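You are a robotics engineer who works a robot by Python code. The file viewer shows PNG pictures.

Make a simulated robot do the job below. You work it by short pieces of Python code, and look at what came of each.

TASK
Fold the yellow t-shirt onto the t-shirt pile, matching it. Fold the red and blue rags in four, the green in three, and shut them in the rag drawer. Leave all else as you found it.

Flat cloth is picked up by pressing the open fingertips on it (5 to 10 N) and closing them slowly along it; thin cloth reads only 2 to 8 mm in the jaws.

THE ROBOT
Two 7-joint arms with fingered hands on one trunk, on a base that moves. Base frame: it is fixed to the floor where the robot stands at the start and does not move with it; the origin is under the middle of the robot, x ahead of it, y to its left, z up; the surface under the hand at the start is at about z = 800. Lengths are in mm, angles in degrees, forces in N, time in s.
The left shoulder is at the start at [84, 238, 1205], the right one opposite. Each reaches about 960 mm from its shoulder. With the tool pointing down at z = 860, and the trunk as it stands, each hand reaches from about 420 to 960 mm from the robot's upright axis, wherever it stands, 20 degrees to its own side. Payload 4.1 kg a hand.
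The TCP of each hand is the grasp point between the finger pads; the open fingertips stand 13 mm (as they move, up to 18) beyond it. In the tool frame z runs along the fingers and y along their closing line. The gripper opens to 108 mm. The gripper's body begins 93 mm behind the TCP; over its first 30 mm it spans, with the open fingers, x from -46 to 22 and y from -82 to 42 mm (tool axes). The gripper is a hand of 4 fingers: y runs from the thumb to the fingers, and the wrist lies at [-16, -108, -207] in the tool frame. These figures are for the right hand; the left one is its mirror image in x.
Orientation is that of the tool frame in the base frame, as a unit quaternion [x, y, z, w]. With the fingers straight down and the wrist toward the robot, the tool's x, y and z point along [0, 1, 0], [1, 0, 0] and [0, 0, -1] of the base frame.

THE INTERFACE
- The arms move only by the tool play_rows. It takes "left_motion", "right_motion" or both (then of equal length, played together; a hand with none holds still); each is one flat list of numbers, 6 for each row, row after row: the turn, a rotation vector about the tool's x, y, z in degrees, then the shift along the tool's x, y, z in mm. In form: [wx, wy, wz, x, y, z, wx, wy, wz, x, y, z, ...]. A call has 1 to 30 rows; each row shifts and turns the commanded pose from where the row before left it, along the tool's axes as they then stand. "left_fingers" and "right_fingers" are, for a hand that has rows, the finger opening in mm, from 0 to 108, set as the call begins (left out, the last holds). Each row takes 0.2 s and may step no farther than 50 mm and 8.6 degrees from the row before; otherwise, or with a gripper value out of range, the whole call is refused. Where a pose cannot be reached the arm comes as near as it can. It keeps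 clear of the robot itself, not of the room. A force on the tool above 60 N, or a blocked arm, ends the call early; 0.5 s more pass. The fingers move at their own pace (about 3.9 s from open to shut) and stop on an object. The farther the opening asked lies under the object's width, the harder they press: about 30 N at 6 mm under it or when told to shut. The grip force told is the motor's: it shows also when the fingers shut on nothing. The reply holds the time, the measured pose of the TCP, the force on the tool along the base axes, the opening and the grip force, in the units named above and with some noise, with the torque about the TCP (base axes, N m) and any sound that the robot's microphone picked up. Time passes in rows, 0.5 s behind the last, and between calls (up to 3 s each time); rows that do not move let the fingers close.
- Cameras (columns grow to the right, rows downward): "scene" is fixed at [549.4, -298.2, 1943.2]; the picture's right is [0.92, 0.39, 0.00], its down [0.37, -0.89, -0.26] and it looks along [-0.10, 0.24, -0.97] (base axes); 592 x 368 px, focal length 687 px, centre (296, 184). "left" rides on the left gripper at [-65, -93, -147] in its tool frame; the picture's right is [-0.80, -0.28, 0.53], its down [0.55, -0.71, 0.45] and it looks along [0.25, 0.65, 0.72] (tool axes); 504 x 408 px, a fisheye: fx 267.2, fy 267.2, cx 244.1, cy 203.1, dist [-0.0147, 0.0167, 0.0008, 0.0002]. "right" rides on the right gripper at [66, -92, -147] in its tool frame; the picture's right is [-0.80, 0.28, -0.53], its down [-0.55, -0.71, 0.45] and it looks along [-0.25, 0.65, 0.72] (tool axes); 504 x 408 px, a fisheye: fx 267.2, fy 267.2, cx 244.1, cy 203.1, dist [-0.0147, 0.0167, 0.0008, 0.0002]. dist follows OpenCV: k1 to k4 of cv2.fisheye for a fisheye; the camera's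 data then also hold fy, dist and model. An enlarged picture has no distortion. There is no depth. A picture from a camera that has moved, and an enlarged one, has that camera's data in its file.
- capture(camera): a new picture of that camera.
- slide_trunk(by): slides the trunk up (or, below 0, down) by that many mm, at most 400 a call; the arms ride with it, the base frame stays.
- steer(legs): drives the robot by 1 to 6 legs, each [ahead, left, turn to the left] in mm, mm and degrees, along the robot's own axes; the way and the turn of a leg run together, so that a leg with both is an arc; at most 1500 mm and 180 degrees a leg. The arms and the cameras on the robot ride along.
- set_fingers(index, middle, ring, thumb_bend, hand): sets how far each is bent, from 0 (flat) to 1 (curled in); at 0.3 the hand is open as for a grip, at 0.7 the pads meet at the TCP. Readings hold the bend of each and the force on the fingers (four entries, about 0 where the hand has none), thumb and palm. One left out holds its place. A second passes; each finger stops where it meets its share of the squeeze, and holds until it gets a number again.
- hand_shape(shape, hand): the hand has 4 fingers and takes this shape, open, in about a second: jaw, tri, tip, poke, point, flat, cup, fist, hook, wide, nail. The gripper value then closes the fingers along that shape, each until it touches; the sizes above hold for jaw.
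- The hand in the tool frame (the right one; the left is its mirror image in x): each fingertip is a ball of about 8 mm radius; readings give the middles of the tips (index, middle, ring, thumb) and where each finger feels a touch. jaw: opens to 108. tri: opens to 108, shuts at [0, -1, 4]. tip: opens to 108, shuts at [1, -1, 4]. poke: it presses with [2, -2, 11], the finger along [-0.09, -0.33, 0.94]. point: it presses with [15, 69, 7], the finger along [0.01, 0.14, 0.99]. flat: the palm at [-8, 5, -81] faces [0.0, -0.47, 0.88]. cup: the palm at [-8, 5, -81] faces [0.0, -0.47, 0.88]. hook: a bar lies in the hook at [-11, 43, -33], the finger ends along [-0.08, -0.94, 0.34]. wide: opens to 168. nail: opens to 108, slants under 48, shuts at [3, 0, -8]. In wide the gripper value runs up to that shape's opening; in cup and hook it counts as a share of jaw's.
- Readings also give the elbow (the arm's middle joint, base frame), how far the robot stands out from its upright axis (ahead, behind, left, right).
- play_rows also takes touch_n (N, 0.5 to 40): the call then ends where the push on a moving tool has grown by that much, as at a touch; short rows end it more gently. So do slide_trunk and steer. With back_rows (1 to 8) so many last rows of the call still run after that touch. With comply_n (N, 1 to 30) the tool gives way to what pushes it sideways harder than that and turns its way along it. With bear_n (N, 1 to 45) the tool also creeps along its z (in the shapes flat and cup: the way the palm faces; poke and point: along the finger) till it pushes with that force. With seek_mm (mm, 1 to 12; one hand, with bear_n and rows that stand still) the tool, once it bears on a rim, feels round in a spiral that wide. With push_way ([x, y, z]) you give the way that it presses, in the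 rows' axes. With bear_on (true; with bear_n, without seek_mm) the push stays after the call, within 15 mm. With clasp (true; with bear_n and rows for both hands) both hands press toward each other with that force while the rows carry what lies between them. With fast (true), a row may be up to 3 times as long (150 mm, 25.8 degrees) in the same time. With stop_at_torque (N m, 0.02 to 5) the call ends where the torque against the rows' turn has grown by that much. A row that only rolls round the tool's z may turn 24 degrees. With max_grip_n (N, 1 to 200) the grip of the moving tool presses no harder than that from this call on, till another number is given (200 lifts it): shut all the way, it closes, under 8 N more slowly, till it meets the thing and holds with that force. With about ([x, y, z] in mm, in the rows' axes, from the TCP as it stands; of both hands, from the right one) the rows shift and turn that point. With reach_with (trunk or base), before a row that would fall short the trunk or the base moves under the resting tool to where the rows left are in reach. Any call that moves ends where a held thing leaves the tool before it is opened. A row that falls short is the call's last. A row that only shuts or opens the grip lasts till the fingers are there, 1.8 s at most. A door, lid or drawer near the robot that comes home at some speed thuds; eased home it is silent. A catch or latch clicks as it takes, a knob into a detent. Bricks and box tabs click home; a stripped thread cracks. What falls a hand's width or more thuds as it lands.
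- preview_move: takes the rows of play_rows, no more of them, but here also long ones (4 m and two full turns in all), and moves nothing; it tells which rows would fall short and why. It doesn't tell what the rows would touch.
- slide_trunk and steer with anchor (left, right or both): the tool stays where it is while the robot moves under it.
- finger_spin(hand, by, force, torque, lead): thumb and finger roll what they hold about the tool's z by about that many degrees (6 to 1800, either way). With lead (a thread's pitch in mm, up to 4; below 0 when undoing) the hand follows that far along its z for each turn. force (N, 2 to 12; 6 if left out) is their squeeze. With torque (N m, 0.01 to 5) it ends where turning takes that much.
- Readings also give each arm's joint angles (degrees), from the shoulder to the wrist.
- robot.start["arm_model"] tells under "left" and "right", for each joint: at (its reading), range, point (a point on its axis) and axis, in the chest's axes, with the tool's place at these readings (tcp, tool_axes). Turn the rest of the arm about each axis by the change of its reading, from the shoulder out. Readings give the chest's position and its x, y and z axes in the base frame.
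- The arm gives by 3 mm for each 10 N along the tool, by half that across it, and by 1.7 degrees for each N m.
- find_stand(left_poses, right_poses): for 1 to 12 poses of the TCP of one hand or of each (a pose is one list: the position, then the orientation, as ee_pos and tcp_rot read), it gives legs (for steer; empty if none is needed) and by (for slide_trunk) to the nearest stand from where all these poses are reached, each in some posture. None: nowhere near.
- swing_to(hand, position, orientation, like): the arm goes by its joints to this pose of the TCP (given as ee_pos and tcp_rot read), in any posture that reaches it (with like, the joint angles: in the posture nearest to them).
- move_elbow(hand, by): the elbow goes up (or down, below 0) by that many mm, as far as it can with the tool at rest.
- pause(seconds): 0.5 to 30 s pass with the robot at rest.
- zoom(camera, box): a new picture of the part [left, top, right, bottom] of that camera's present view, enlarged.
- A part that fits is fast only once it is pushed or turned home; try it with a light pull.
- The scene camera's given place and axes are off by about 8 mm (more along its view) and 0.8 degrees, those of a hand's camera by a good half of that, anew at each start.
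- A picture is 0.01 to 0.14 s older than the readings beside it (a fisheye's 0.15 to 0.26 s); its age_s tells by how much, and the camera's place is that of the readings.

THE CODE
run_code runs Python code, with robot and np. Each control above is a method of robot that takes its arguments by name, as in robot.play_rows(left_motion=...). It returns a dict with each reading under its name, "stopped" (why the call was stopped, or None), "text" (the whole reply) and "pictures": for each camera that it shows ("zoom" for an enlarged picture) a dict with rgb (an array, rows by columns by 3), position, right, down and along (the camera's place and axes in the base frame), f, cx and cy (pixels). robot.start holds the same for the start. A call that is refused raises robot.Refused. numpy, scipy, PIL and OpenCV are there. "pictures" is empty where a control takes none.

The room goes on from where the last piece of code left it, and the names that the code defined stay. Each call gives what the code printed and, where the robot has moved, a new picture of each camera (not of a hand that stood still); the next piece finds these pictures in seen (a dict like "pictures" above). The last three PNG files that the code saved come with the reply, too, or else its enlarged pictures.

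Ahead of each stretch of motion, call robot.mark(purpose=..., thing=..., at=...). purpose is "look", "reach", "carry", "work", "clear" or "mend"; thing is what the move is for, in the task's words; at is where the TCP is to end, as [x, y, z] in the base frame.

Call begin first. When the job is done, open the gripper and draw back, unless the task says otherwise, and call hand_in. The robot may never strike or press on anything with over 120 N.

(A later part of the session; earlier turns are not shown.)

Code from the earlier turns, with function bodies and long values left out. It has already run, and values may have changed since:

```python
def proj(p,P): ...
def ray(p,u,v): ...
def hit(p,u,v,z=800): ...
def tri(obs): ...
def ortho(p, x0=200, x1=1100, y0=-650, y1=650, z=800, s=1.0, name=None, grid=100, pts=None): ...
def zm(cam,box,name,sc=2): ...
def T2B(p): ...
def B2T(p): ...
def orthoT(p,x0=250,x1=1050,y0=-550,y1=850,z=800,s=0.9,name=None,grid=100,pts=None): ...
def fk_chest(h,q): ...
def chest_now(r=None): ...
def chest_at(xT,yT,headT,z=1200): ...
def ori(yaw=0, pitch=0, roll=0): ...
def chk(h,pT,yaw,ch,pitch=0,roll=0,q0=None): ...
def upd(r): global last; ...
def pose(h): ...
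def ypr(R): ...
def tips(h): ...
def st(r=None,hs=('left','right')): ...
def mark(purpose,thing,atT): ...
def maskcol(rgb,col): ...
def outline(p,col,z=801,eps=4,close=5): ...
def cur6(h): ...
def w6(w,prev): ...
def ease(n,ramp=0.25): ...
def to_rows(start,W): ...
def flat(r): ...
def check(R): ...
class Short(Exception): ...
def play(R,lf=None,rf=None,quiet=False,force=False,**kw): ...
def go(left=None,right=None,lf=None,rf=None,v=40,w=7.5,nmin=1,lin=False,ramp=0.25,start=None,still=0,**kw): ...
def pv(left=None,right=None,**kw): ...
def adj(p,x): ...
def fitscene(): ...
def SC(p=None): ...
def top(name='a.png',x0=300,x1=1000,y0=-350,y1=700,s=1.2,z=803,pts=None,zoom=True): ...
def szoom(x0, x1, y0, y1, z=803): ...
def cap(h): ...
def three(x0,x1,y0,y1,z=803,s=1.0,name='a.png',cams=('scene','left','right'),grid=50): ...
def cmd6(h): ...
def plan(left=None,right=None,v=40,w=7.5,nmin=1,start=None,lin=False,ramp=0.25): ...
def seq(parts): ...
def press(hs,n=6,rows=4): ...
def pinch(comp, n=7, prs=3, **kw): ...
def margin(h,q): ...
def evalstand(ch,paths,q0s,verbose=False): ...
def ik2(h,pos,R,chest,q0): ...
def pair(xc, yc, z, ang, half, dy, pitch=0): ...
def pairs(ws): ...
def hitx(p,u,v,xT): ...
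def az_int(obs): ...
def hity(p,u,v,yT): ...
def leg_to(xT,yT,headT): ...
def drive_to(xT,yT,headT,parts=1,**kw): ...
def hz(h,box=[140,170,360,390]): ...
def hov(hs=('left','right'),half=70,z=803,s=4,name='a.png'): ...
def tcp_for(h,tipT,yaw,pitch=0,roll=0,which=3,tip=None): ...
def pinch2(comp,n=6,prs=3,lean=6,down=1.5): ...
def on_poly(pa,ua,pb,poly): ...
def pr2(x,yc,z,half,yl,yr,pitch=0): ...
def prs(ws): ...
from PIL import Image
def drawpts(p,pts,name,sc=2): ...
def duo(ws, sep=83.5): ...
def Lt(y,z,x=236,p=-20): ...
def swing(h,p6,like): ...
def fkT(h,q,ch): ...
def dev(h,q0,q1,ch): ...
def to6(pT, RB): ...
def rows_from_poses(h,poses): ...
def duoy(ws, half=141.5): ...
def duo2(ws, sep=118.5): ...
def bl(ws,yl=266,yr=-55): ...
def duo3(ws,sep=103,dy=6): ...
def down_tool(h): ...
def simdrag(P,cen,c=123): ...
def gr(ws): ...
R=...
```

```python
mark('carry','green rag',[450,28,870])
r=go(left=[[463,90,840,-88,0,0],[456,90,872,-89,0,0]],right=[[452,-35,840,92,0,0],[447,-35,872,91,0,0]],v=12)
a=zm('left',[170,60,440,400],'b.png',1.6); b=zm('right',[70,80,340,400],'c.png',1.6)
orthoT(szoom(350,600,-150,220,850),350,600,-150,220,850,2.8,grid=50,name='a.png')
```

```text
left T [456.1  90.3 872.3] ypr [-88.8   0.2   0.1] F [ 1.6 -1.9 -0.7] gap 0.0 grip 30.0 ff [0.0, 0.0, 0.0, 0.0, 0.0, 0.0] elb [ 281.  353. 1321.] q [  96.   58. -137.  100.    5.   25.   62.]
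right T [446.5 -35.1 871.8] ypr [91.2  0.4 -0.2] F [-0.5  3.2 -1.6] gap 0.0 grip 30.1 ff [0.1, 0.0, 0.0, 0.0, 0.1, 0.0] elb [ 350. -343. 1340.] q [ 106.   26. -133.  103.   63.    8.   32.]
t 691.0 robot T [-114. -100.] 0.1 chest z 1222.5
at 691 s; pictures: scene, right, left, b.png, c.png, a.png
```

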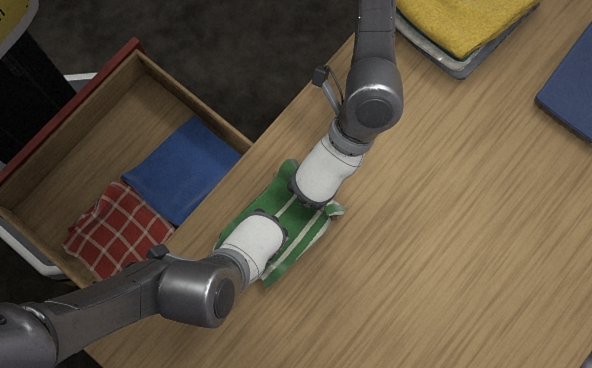

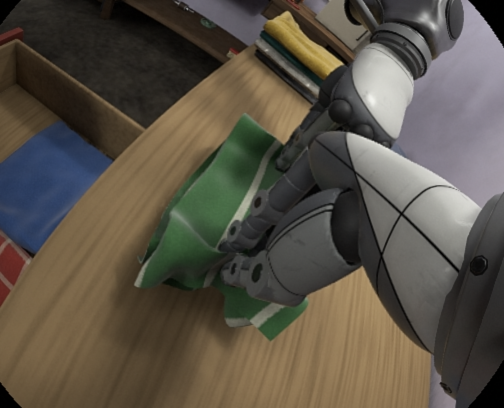

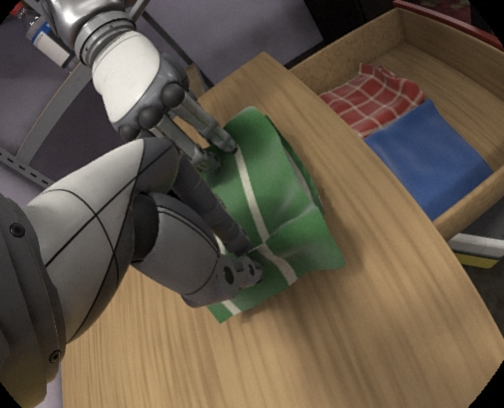

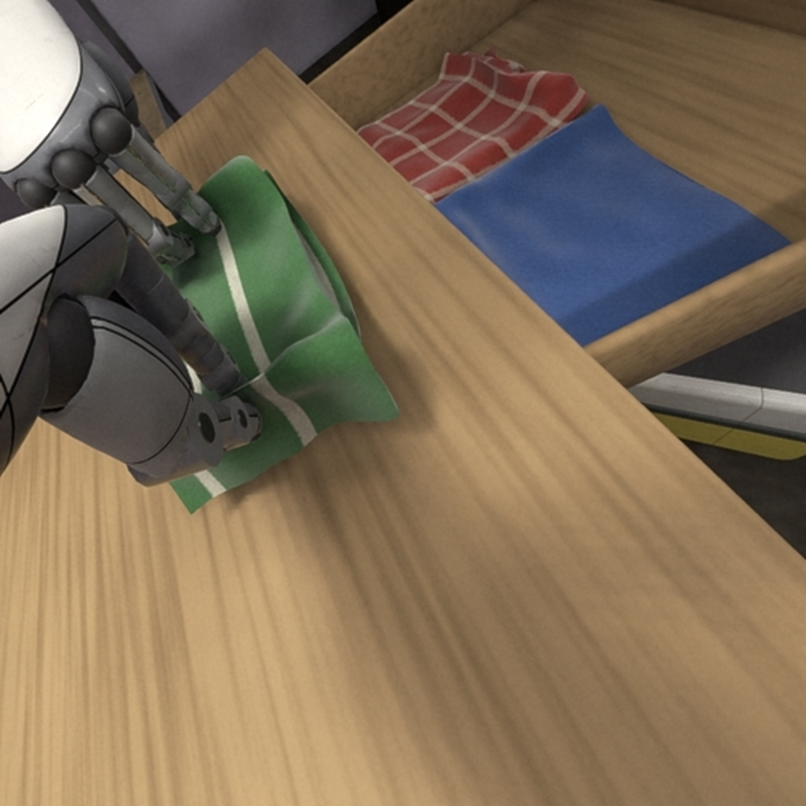

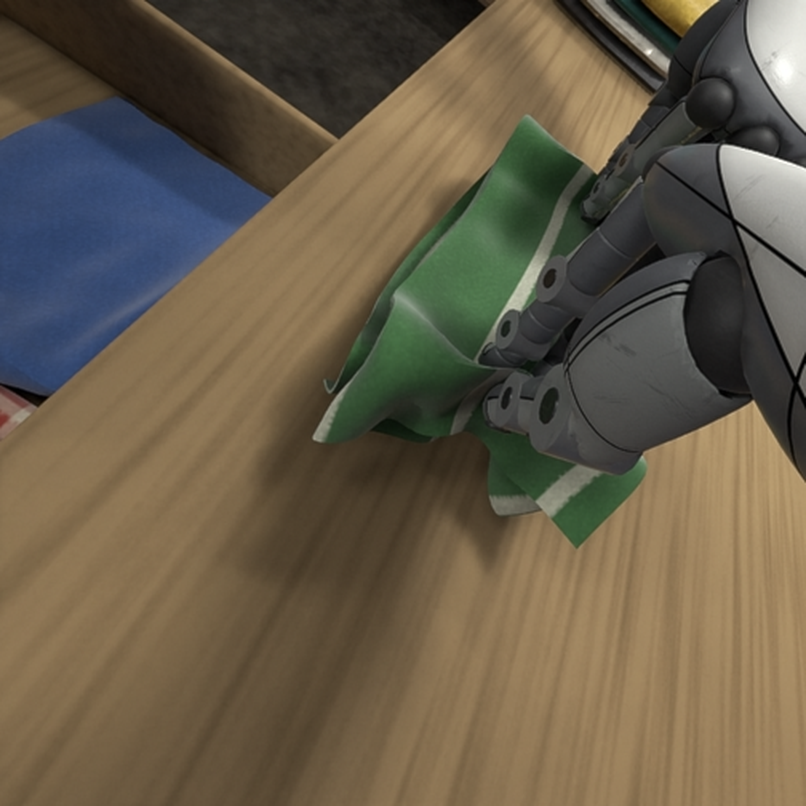

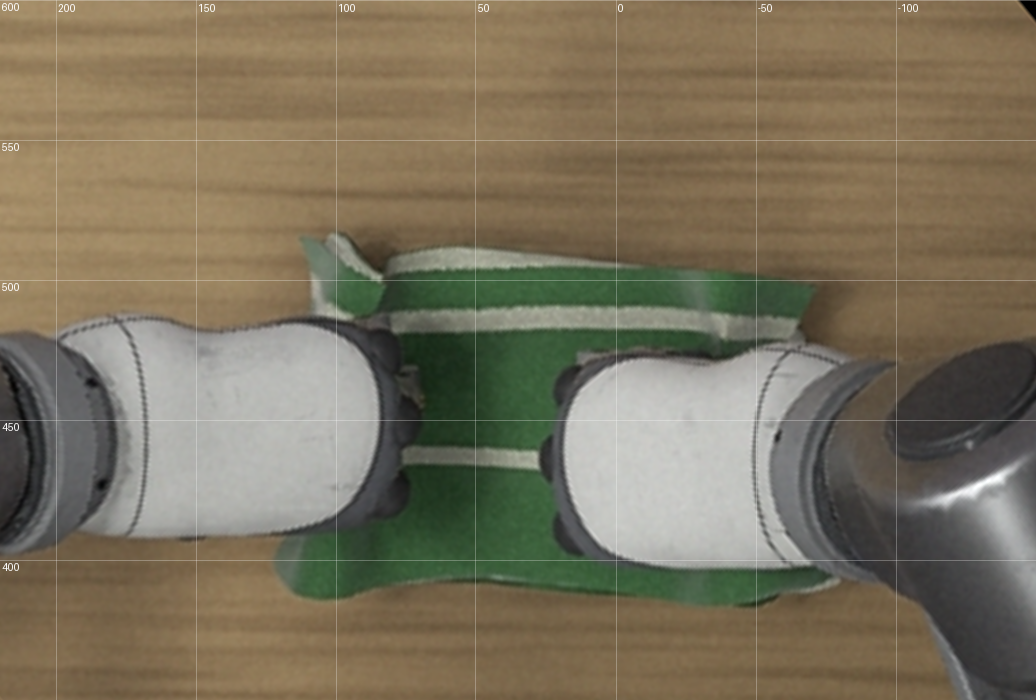

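```python
mark('carry','green rag',[98,-33,790])
drive_to(-290,-55,0)
print(cur6('left').round(1),cur6('right').round(1))
def hm(ws,half=62.5):
    return [[x+2,y+half,z,-90,0,0] for x,y,z in ws],[[x-2,y-half,z,90,0,0] for x,y,z in ws]
L,R_=hm([(200,20,868),(125,-25,845),(100,-33,815),(98,-33,790)])
R=seq([dict(left=L,right=R_,v=22)])
print(check(R)[0])
r=play(R)
a=cap('left');b=cap('right')
I1=orthoT(a,-20,220,-280,130,678,1.7,grid=50); I2=orthoT(b,-20,220,-280,130,678,1.7,grid=50)
Image.fromarray(np.hstack([np.array(I1),np.array(I2)])).save('a.png')
orthoT(szoom(-20,220,-280,130,700),-20,220,-280,130,678,2.4,grid=50,name='b.png')
```

```text
leg [-1.758e+02  4.560e+01 -1.000e-01]
[ 2.796e+02  1.359e+02  8.723e+02 -8.880e+01  2.000e-01  1.000e-01] [2.703e+02 1.050e+01 8.721e+02 9.090e+01 1.000e-01 0.000e+00]
[]
left T [100.1  28.3 790.1] ypr [-89.8   0.1   0.1] F [ 1.3 -2.2  2. ] gap 0.0 grip 30.5 ff [0.0, 0.1, 0.1, 0.1, 0.0, 0.1] elb [ 118.  391. 1220.] q [  79.   52. -130.  123.   -8.  -12.   67.]
right T [ 95.2 -95.9 790.1] ypr [90.3  0.1 -0.1] F [0.3 2.1 1.2] gap 0.0 grip 29.8 ff [0.0, 0.0, 0.0, 0.0, 0.0, 0.0] elb [ 108. -506. 1156.] q [  68.   50. -112.  129.   26.  -27.   32.]
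t 696.9 robot T [-294.  -57.] 0.0 chest z 1223.4
at 697 s; pictures: scene, right, left, a.png, b.png
```

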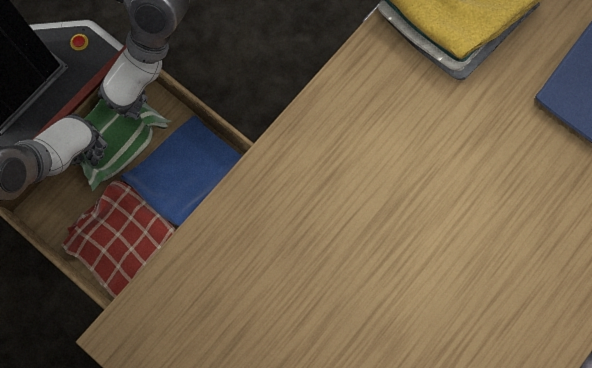

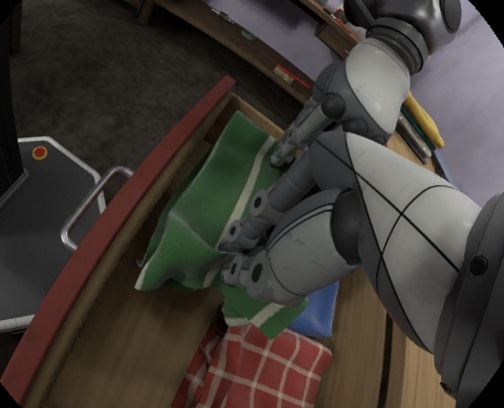

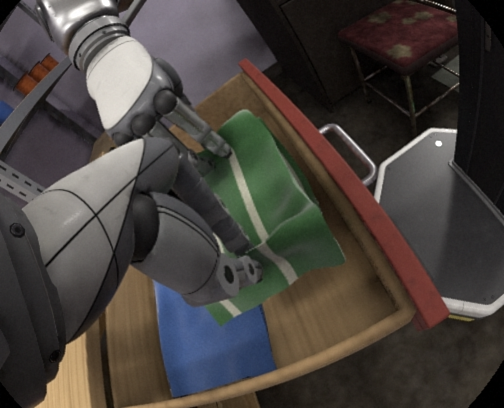

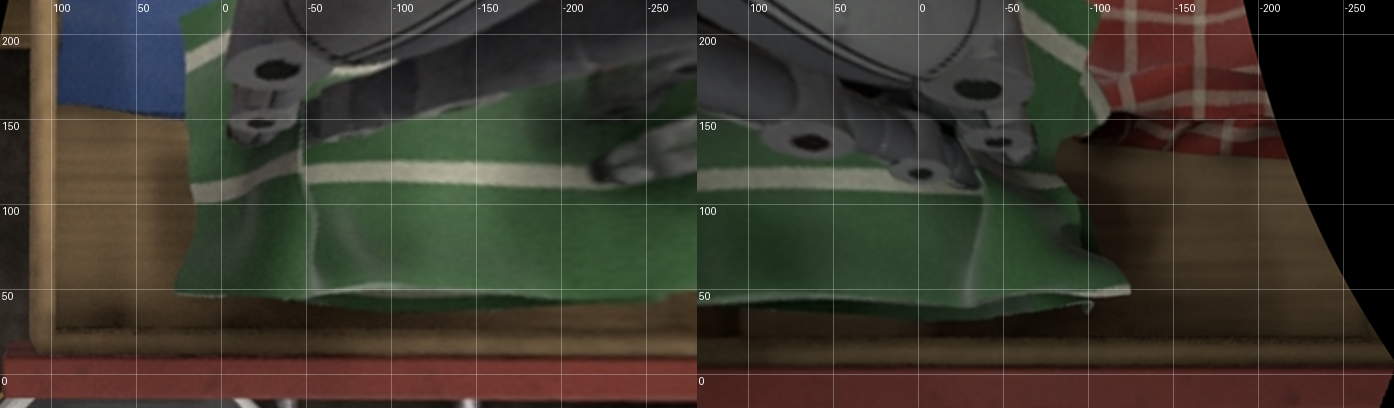

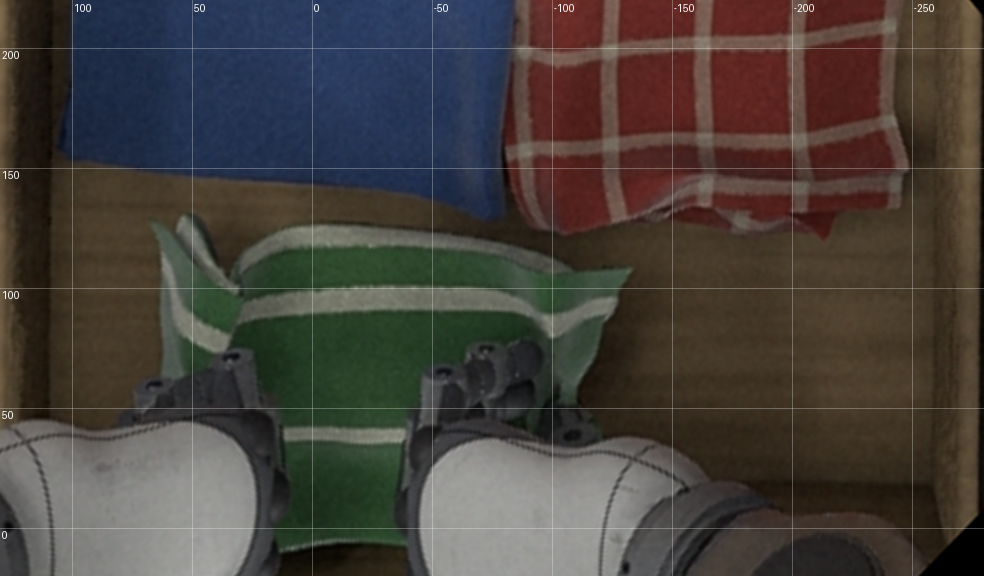

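```python
mark('carry','green rag',[94,-46,695])
L,R_=hm([(96,-42,760),(94,-46,725),(94,-46,696)])
r=go(left=L,right=R_,v=11)
a=zm('left',[170,60,440,400],'b.png',1.6); b=zm('right',[70,80,340,400],'c.png',1.6)
orthoT(szoom(-20,220,-280,130,700),-20,220,-280,130,688,2.4,grid=50,name='a.png')
```

```text
left T [ 95.6  16.7 696.8] ypr [-90.2   0.   -0.2] F [ 0.2 -1.8  2.2] gap 0.0 grip 30.3 ff [0.1, 0.0, 0.1, 0.0, 0.1, 0.0] elb [ 110.  377. 1129.] q [  66.   45. -124.  110.  -10.  -10.   63.]
right T [  91.9 -108.4  696.4] ypr [90.   0.1  0. ] F [0.6 3.1 3.9] gap 0.0 grip 30.5 ff [0.0, 0.0, 0.0, 0.0, 0.1, 0.0] elb [  82. -505. 1085.] q [  56.   46. -111.  117.   21.  -22.   28.]
t 699.8 robot T [-294.  -57.] 0.0 chest z 1223.4
at 700 s; pictures: scene, right, left, b.png, c.png, a.png
```

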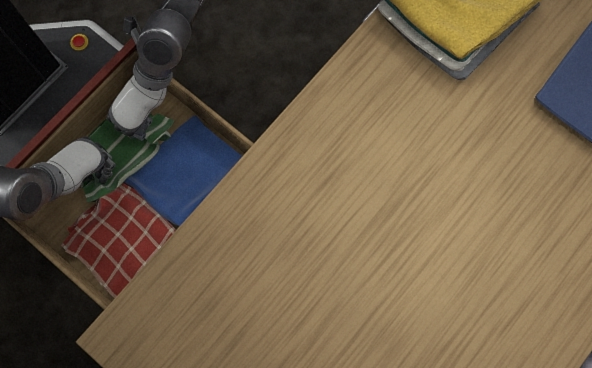

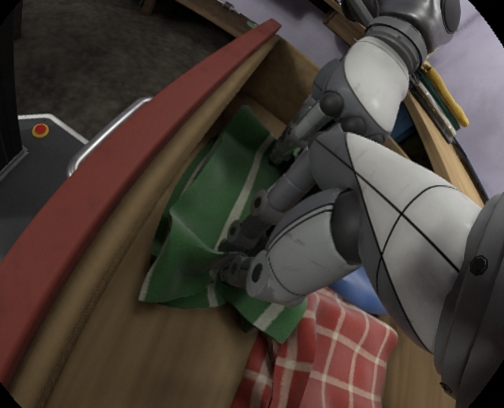

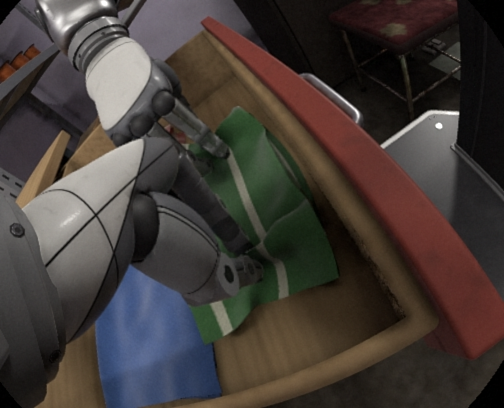

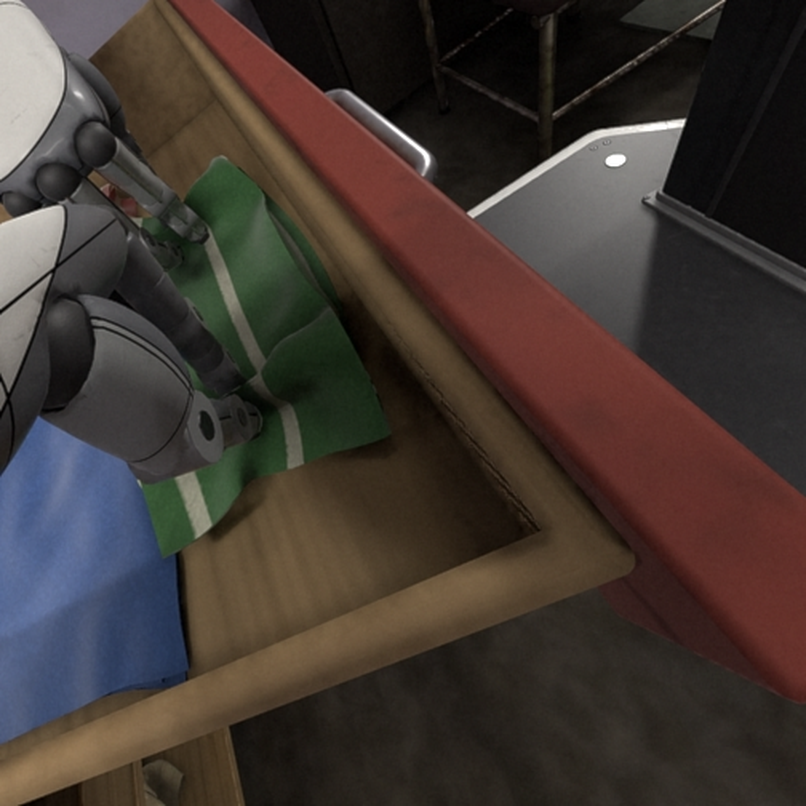

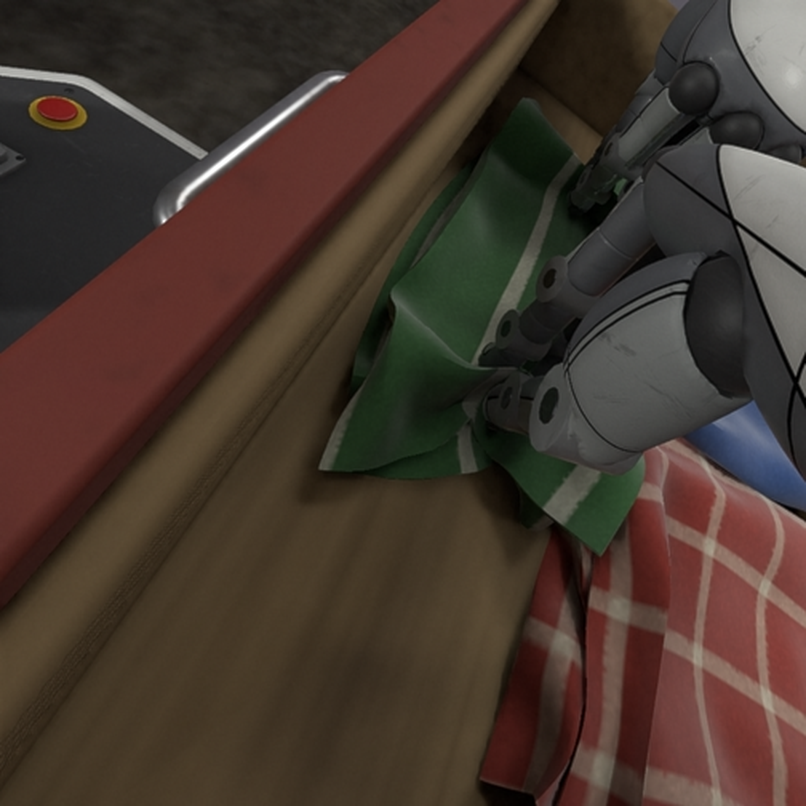

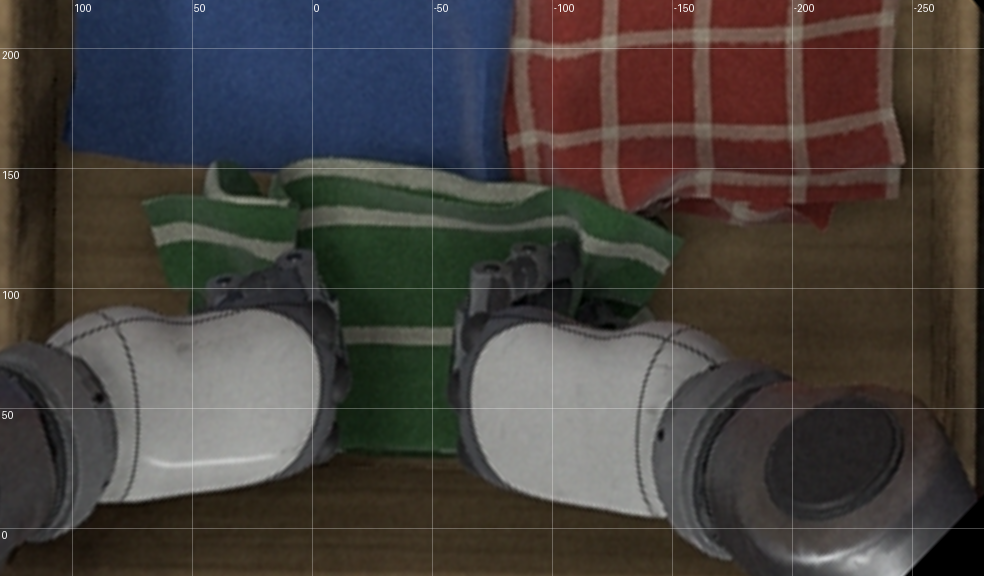

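```python
mark('work','green rag',[94,-46,692])
r=press(['left','right'],n=6.5,rows=5)
k=9
r=upd(robot.play_rows(left_motion=[0,0,0,0,-23/k,0]*k+[0]*12,right_motion=[0,0,0,0,-23/k,0]*k+[0]*12,left_fingers=47,right_fingers=47,bear_n=6)); st(r,['left','right'])
a=zm('left',[170,60,440,400],'b.png',1.6); b=zm('right',[70,80,340,400],'c.png',1.6)
orthoT(szoom(-20,220,-280,130,700),-20,220,-280,130,688,2.4,grid=50,name='a.png')
```

```text
left T [ 95.3  16.4 694.3] ypr [-90.2   0.1  -0.3] F [-0.6 -0.6  4.8] gap 0.0 grip 29.7 ff [0.1, 0.1, 0.1, 0.0, 0.0, 0.0] elb [ 109.  376. 1127.] q [  65.   45. -124.  110.   -9.  -10.   63.]
right T [  91.3 -108.1  695.3] ypr [90.   0.1 -0.1] F [0.4 2.7 4.4] gap 0.0 grip 30.1 ff [0.0, 0.1, 0.0, 0.0, 0.0, 0.0] elb [  82. -505. 1083.] q [  56.   46. -111.  116.   21.  -22.   28.]
t 701.5 robot T [-294.  -57.] 0.0 chest z 1223.4
left T [ 94.4  39.5 692.1] ypr [-90.3   0.3  -0.3] F [0.8 0.4 7.6] gap 21.6 grip 0.9 ff [0.1, 0.0, 0.0, 0.0, 0.0, 0.1] elb [  96.  396. 1128.] q [  64.   48. -124.  110.  -11.   -8.   62.]
right T [  91.8 -130.7  691.3] ypr [90.   0.6 -0.1] F [0.9 3.8 6.3] gap 47.2 grip 0.1 ff [0.0, 0.0, 0.0, 0.1, 0.1, 0.0] elb [  71. -521. 1089.] q [  55.   49. -112.  116.   20.  -19.   26.]
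t 704.2 robot T [-294.  -57.] 0.0 chest z 1223.4
at 704 s; pictures: scene, right, left, b.png, c.png, a.png
```

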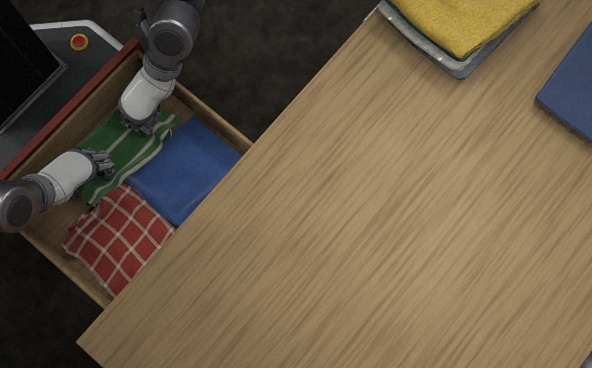

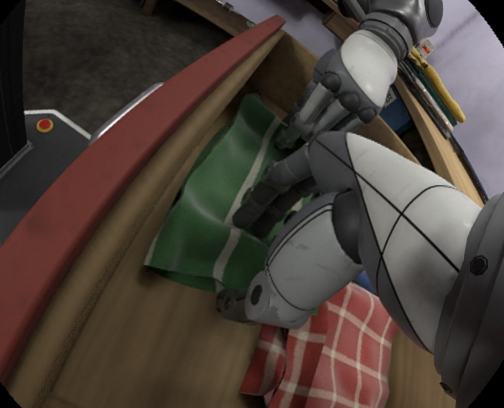

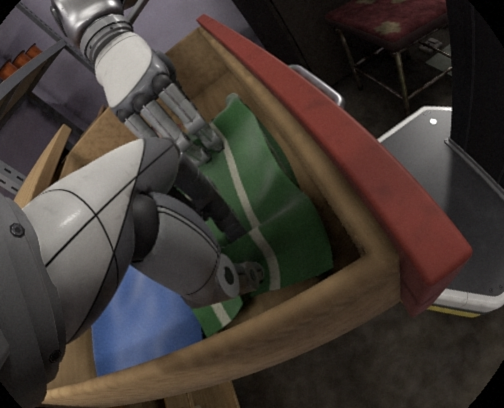

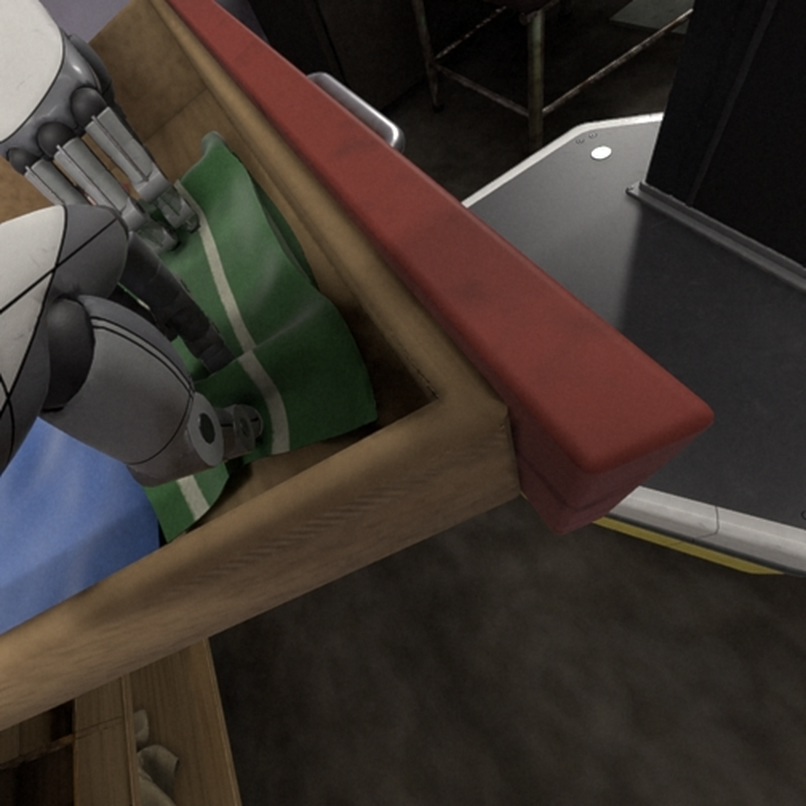

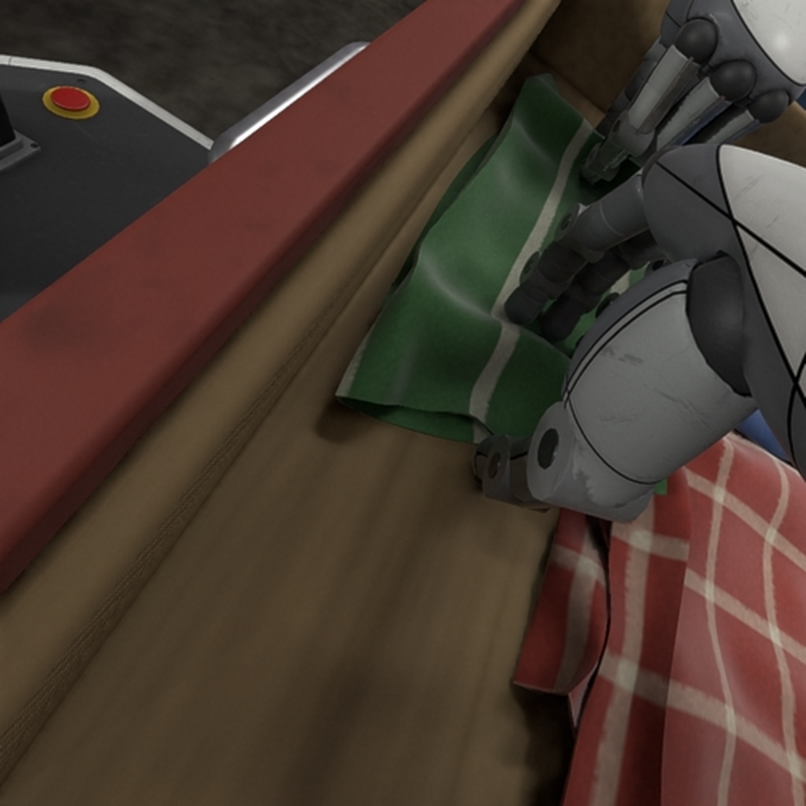

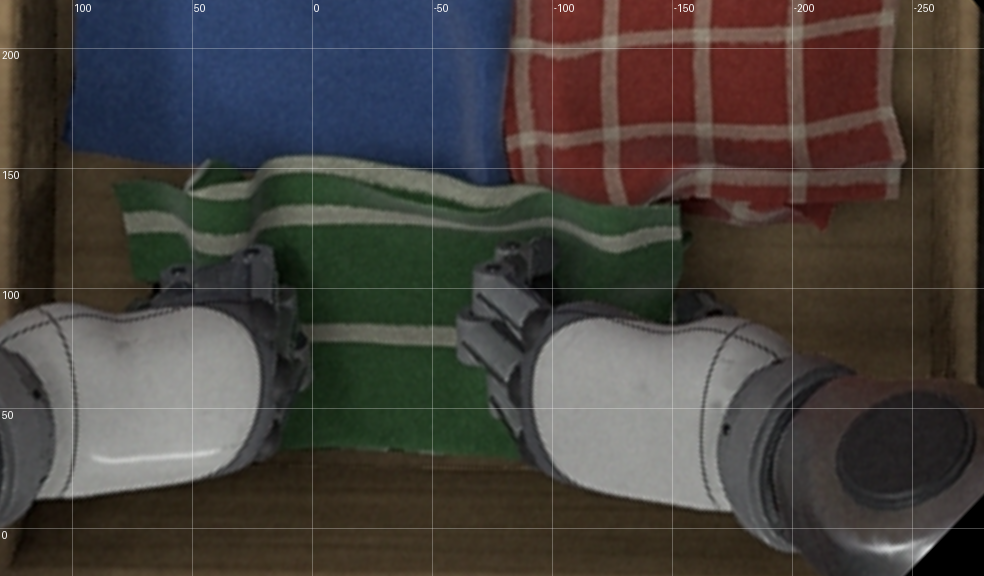

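```python
mark('clear','green rag',[85,-46,800])
r=go(left=[[94,38,730,-90,0,0],[85,36,800,-80,0,0]],right=[[91,-131,730,90,0,0],[82,-135,800,70,4,0]],v=22,lf=30)
a=zm('left',[170,60,440,400],'b.png',1.6); b=zm('right',[70,150,340,408],'c.png',1.6)
orthoT(szoom(-20,320,-280,130,700),-20,320,-280,130,688,2.4,grid=50,name='a.png')
```

```text
left T [ 85.7  36.3 799.6] ypr [-80.1  -0.3   0.1] F [1.2 0.2 0.4] gap 32.8 grip 0.1 ff [0.0, 0.0, 0.1, 0.0, 0.0, 0.0] elb [  99.  418. 1207.] q [  75.   56. -127.  130.   -6.  -23.   68.]
right T [  82.8 -135.7  799.9] ypr [69.5  3.3  0. ] F [ 0.9 -1.9  0.6] gap 46.4 grip 0.0 ff [0.0, 0.0, 0.1, 0.1, 0.0, 0.1] elb [  18. -577. 1096.] q [ 47.  59. -98. 136.  10. -39.  45.]
t 707.1 robot T [-294.  -57.] 0.0 chest z 1223.3
at 707 s; pictures: scene, right, left, b.png, c.png, a.png
```

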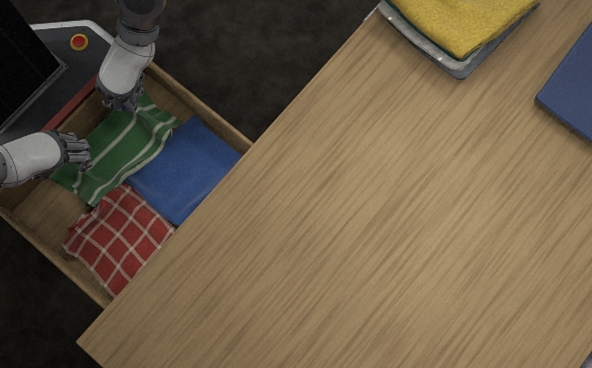

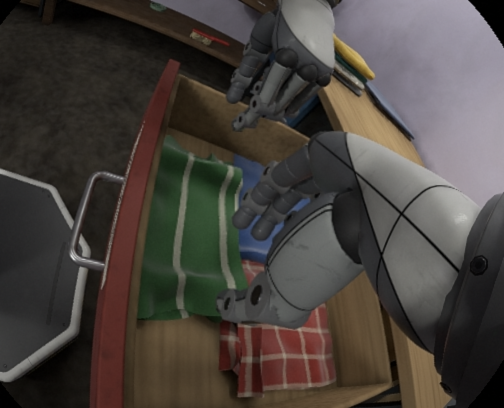

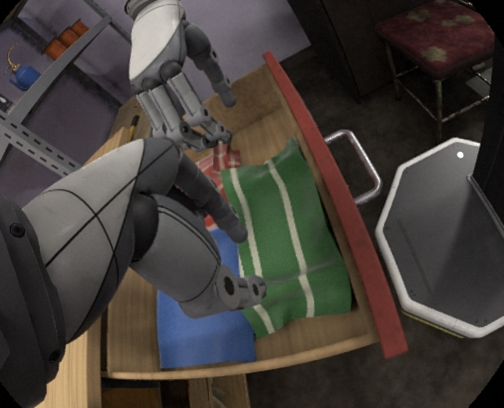

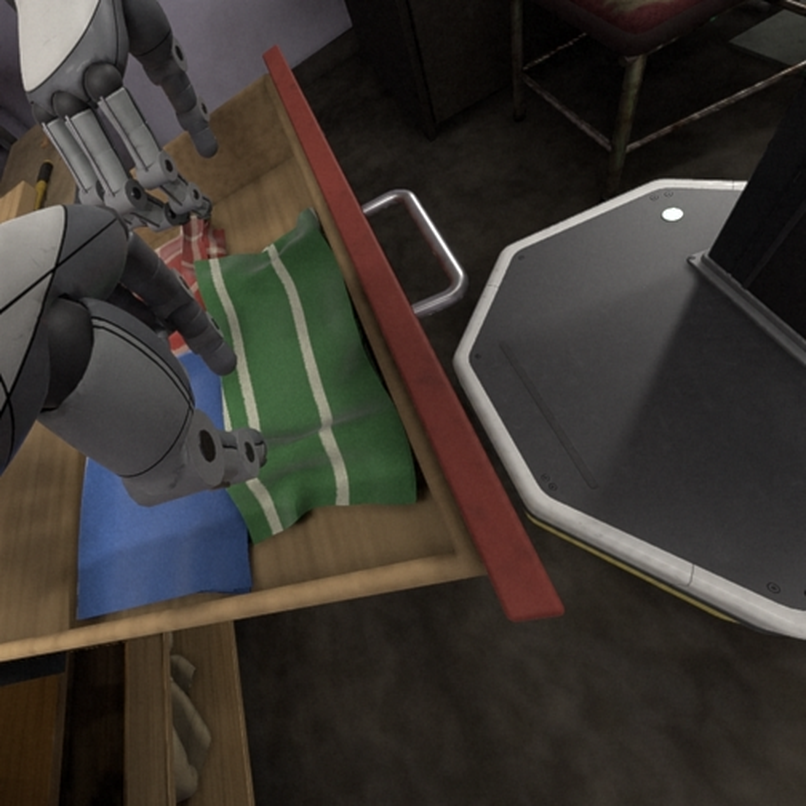

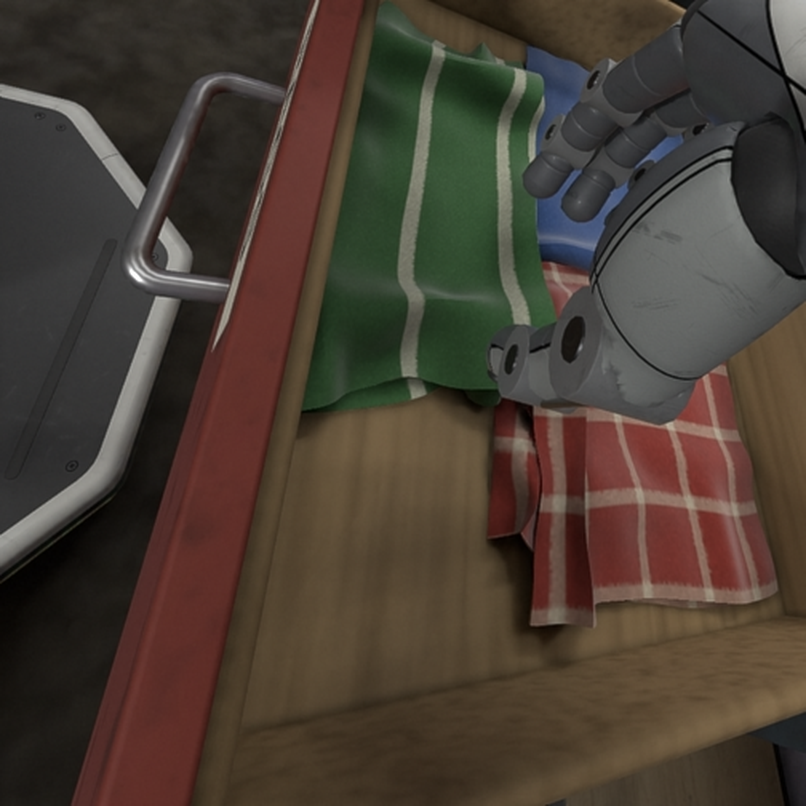

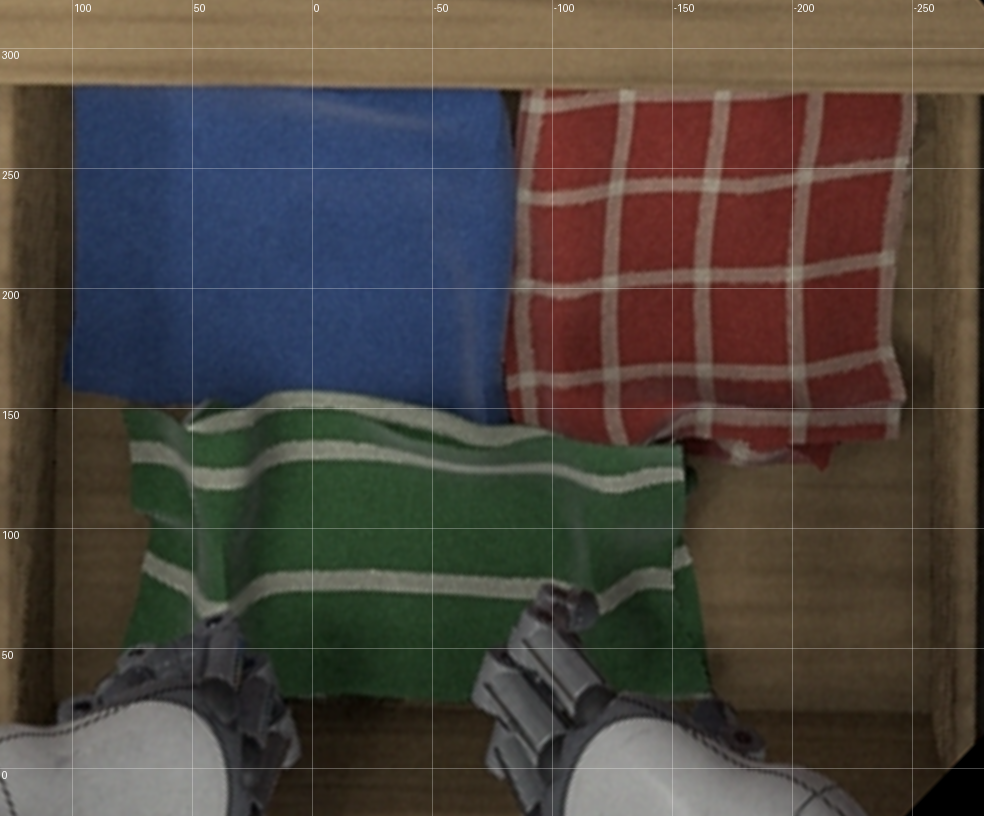

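```python
a=cap('left');b=cap('right')
a3=robot.zoom(camera='left',box=[215,225,365,355])['pictures']['zoom']; b3=robot.zoom(camera='right',box=[130,235,270,345])['pictures']['zoom']
I1=orthoT(a3,20,170,-20,110,684,4.5,grid=10); I2=orthoT(b3,20,170,-200,-70,684,4.5,grid=10)
Image.fromarray(np.clip(np.hstack([np.array(I1),np.array(I2)]).astype(float)*1.5,0,255).astype(np.uint8)).save('a.png')
Image.fromarray(np.clip(np.hstack([a3['rgb'],b3['rgb']]).astype(float)*1.6,0,255).astype(np.uint8)).resize((1512,756),Image.LANCZOS).save('b.png')
```

```text
at 707 s; pictures: a.png, b.png
```

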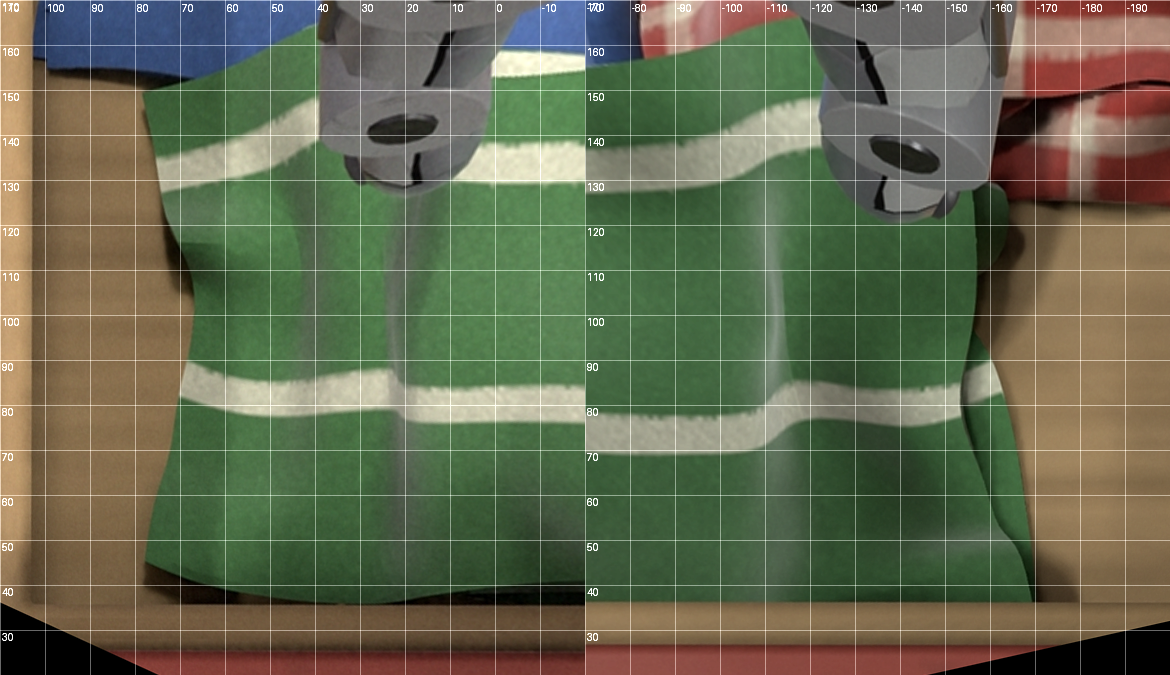

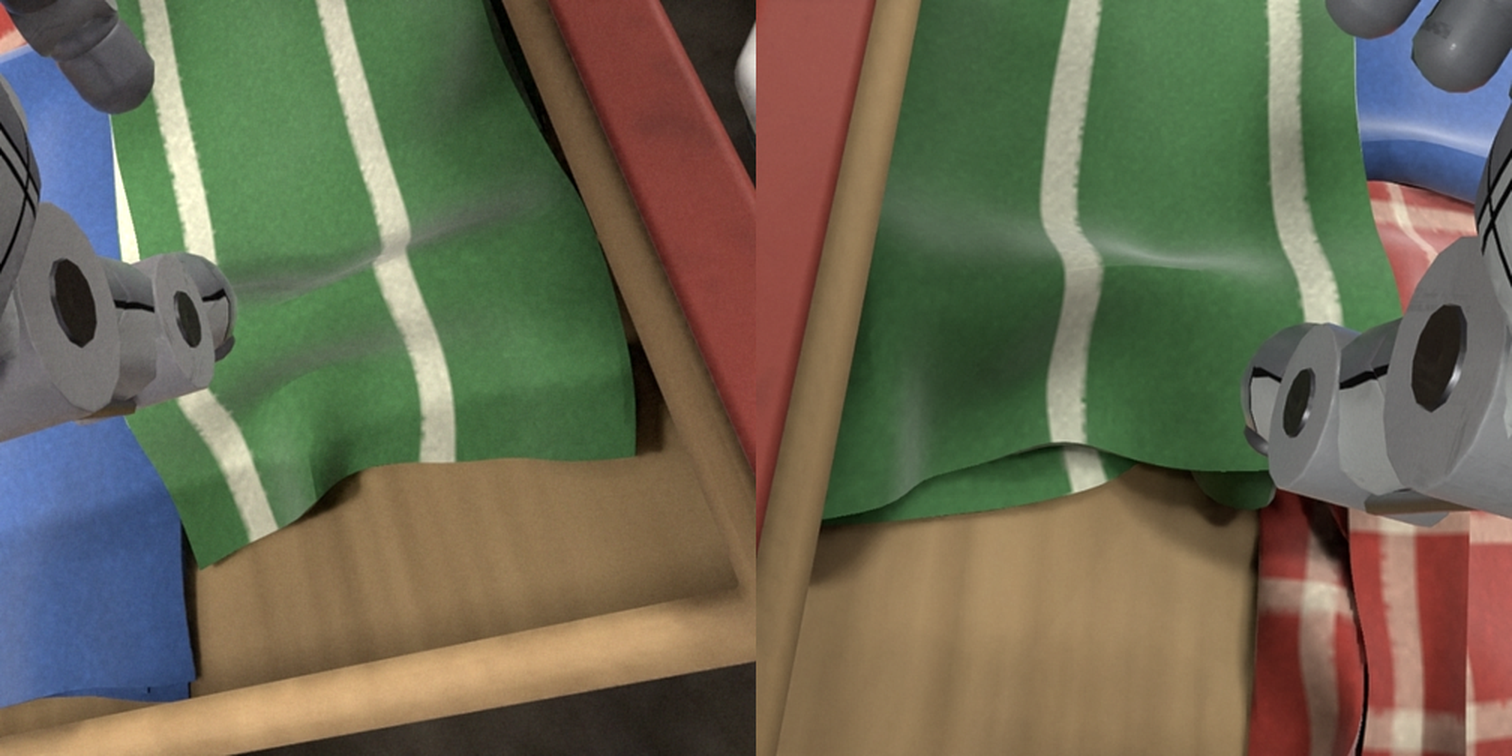

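```python
mark('work','green rag',[86,-43,694])
R=seq([dict(left=[[88,50,760,-84,-18,0],[90,57,720,-86,-28,0],[90,57,699,-86,-28,0]],right=[[83,-140,760,80,-8,0],[84,-143,720,85,-14,0],[84,-143,696,85,-14,0]],v=14)])
print(check(R)[0])
r=play(R,lf=0,rf=0)
print(tips('left').round(0),tips('right').round(0))
r=press(['left','right'],n=6.5,rows=6)
a=zm('left',[170,160,400,380],'b.png',1.4); b=zm('right',[110,160,340,380],'c.png',1.4)
```

```text
[]
left T [ 89.8  57.8 699.3] ypr [-85.8 -28.1   0.2] F [2.2 0.4 1.3] gap 0.0 grip 29.6 ff [0.1, 0.1, 0.1, 0.1, 0.1, 0.0] elb [ 164.  285. 1180.] q [  80.   34. -133.  121.   32.  -38.   48.]
right T [  84.1 -142.7  696.9] ypr [ 85.4 -14.1   0. ] F [0.7 3.9 2.6] gap 0.0 grip 11.4 ff [0.0, 0.0, 0.0, 0.0, 0.0, 0.0] elb [  99. -492. 1099.] q [  60.   45. -113.  122.   27.  -39.   32.]
t 709.5 robot T [-294.  -57.] 0.0 chest z 1222.1
[[ 86.  58. 696.]
 [101.  35. 749.]
 [118.  36. 758.]
 [ 87.  67. 700.]] [[  75. -141.  693.]
 [  95. -143.  692.]
 [ 112. -145.  696.]
 [  83. -152.  694.]]
left T [ 89.4  59.8 693.4] ypr [-85.8 -28.    0.2] F [ 1.7 -0.2  5.2] gap 0.0 grip 29.9 ff [0.0, 0.1, 0.0, 0.1, 0.0, 0.0] elb [ 163.  287. 1175.] q [  79.   34. -133.  120.   31.  -38.   48.]
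right T [  83.9 -143.5  692.8] ypr [ 85.4 -14.    0.1] F [ 0.7 -0.3  5.5] gap 0.0 grip 29.9 ff [0.1, 0.1, 0.1, 0.0, 0.0, 0.0] elb [  98. -492. 1096.] q [  60.   44. -113.  121.   27.  -39.   31.]
t 711.2 robot T [-294.  -57.] 0.0 chest z 1222.2
at 712 s; pictures: scene, right, left, b.png, c.png
```

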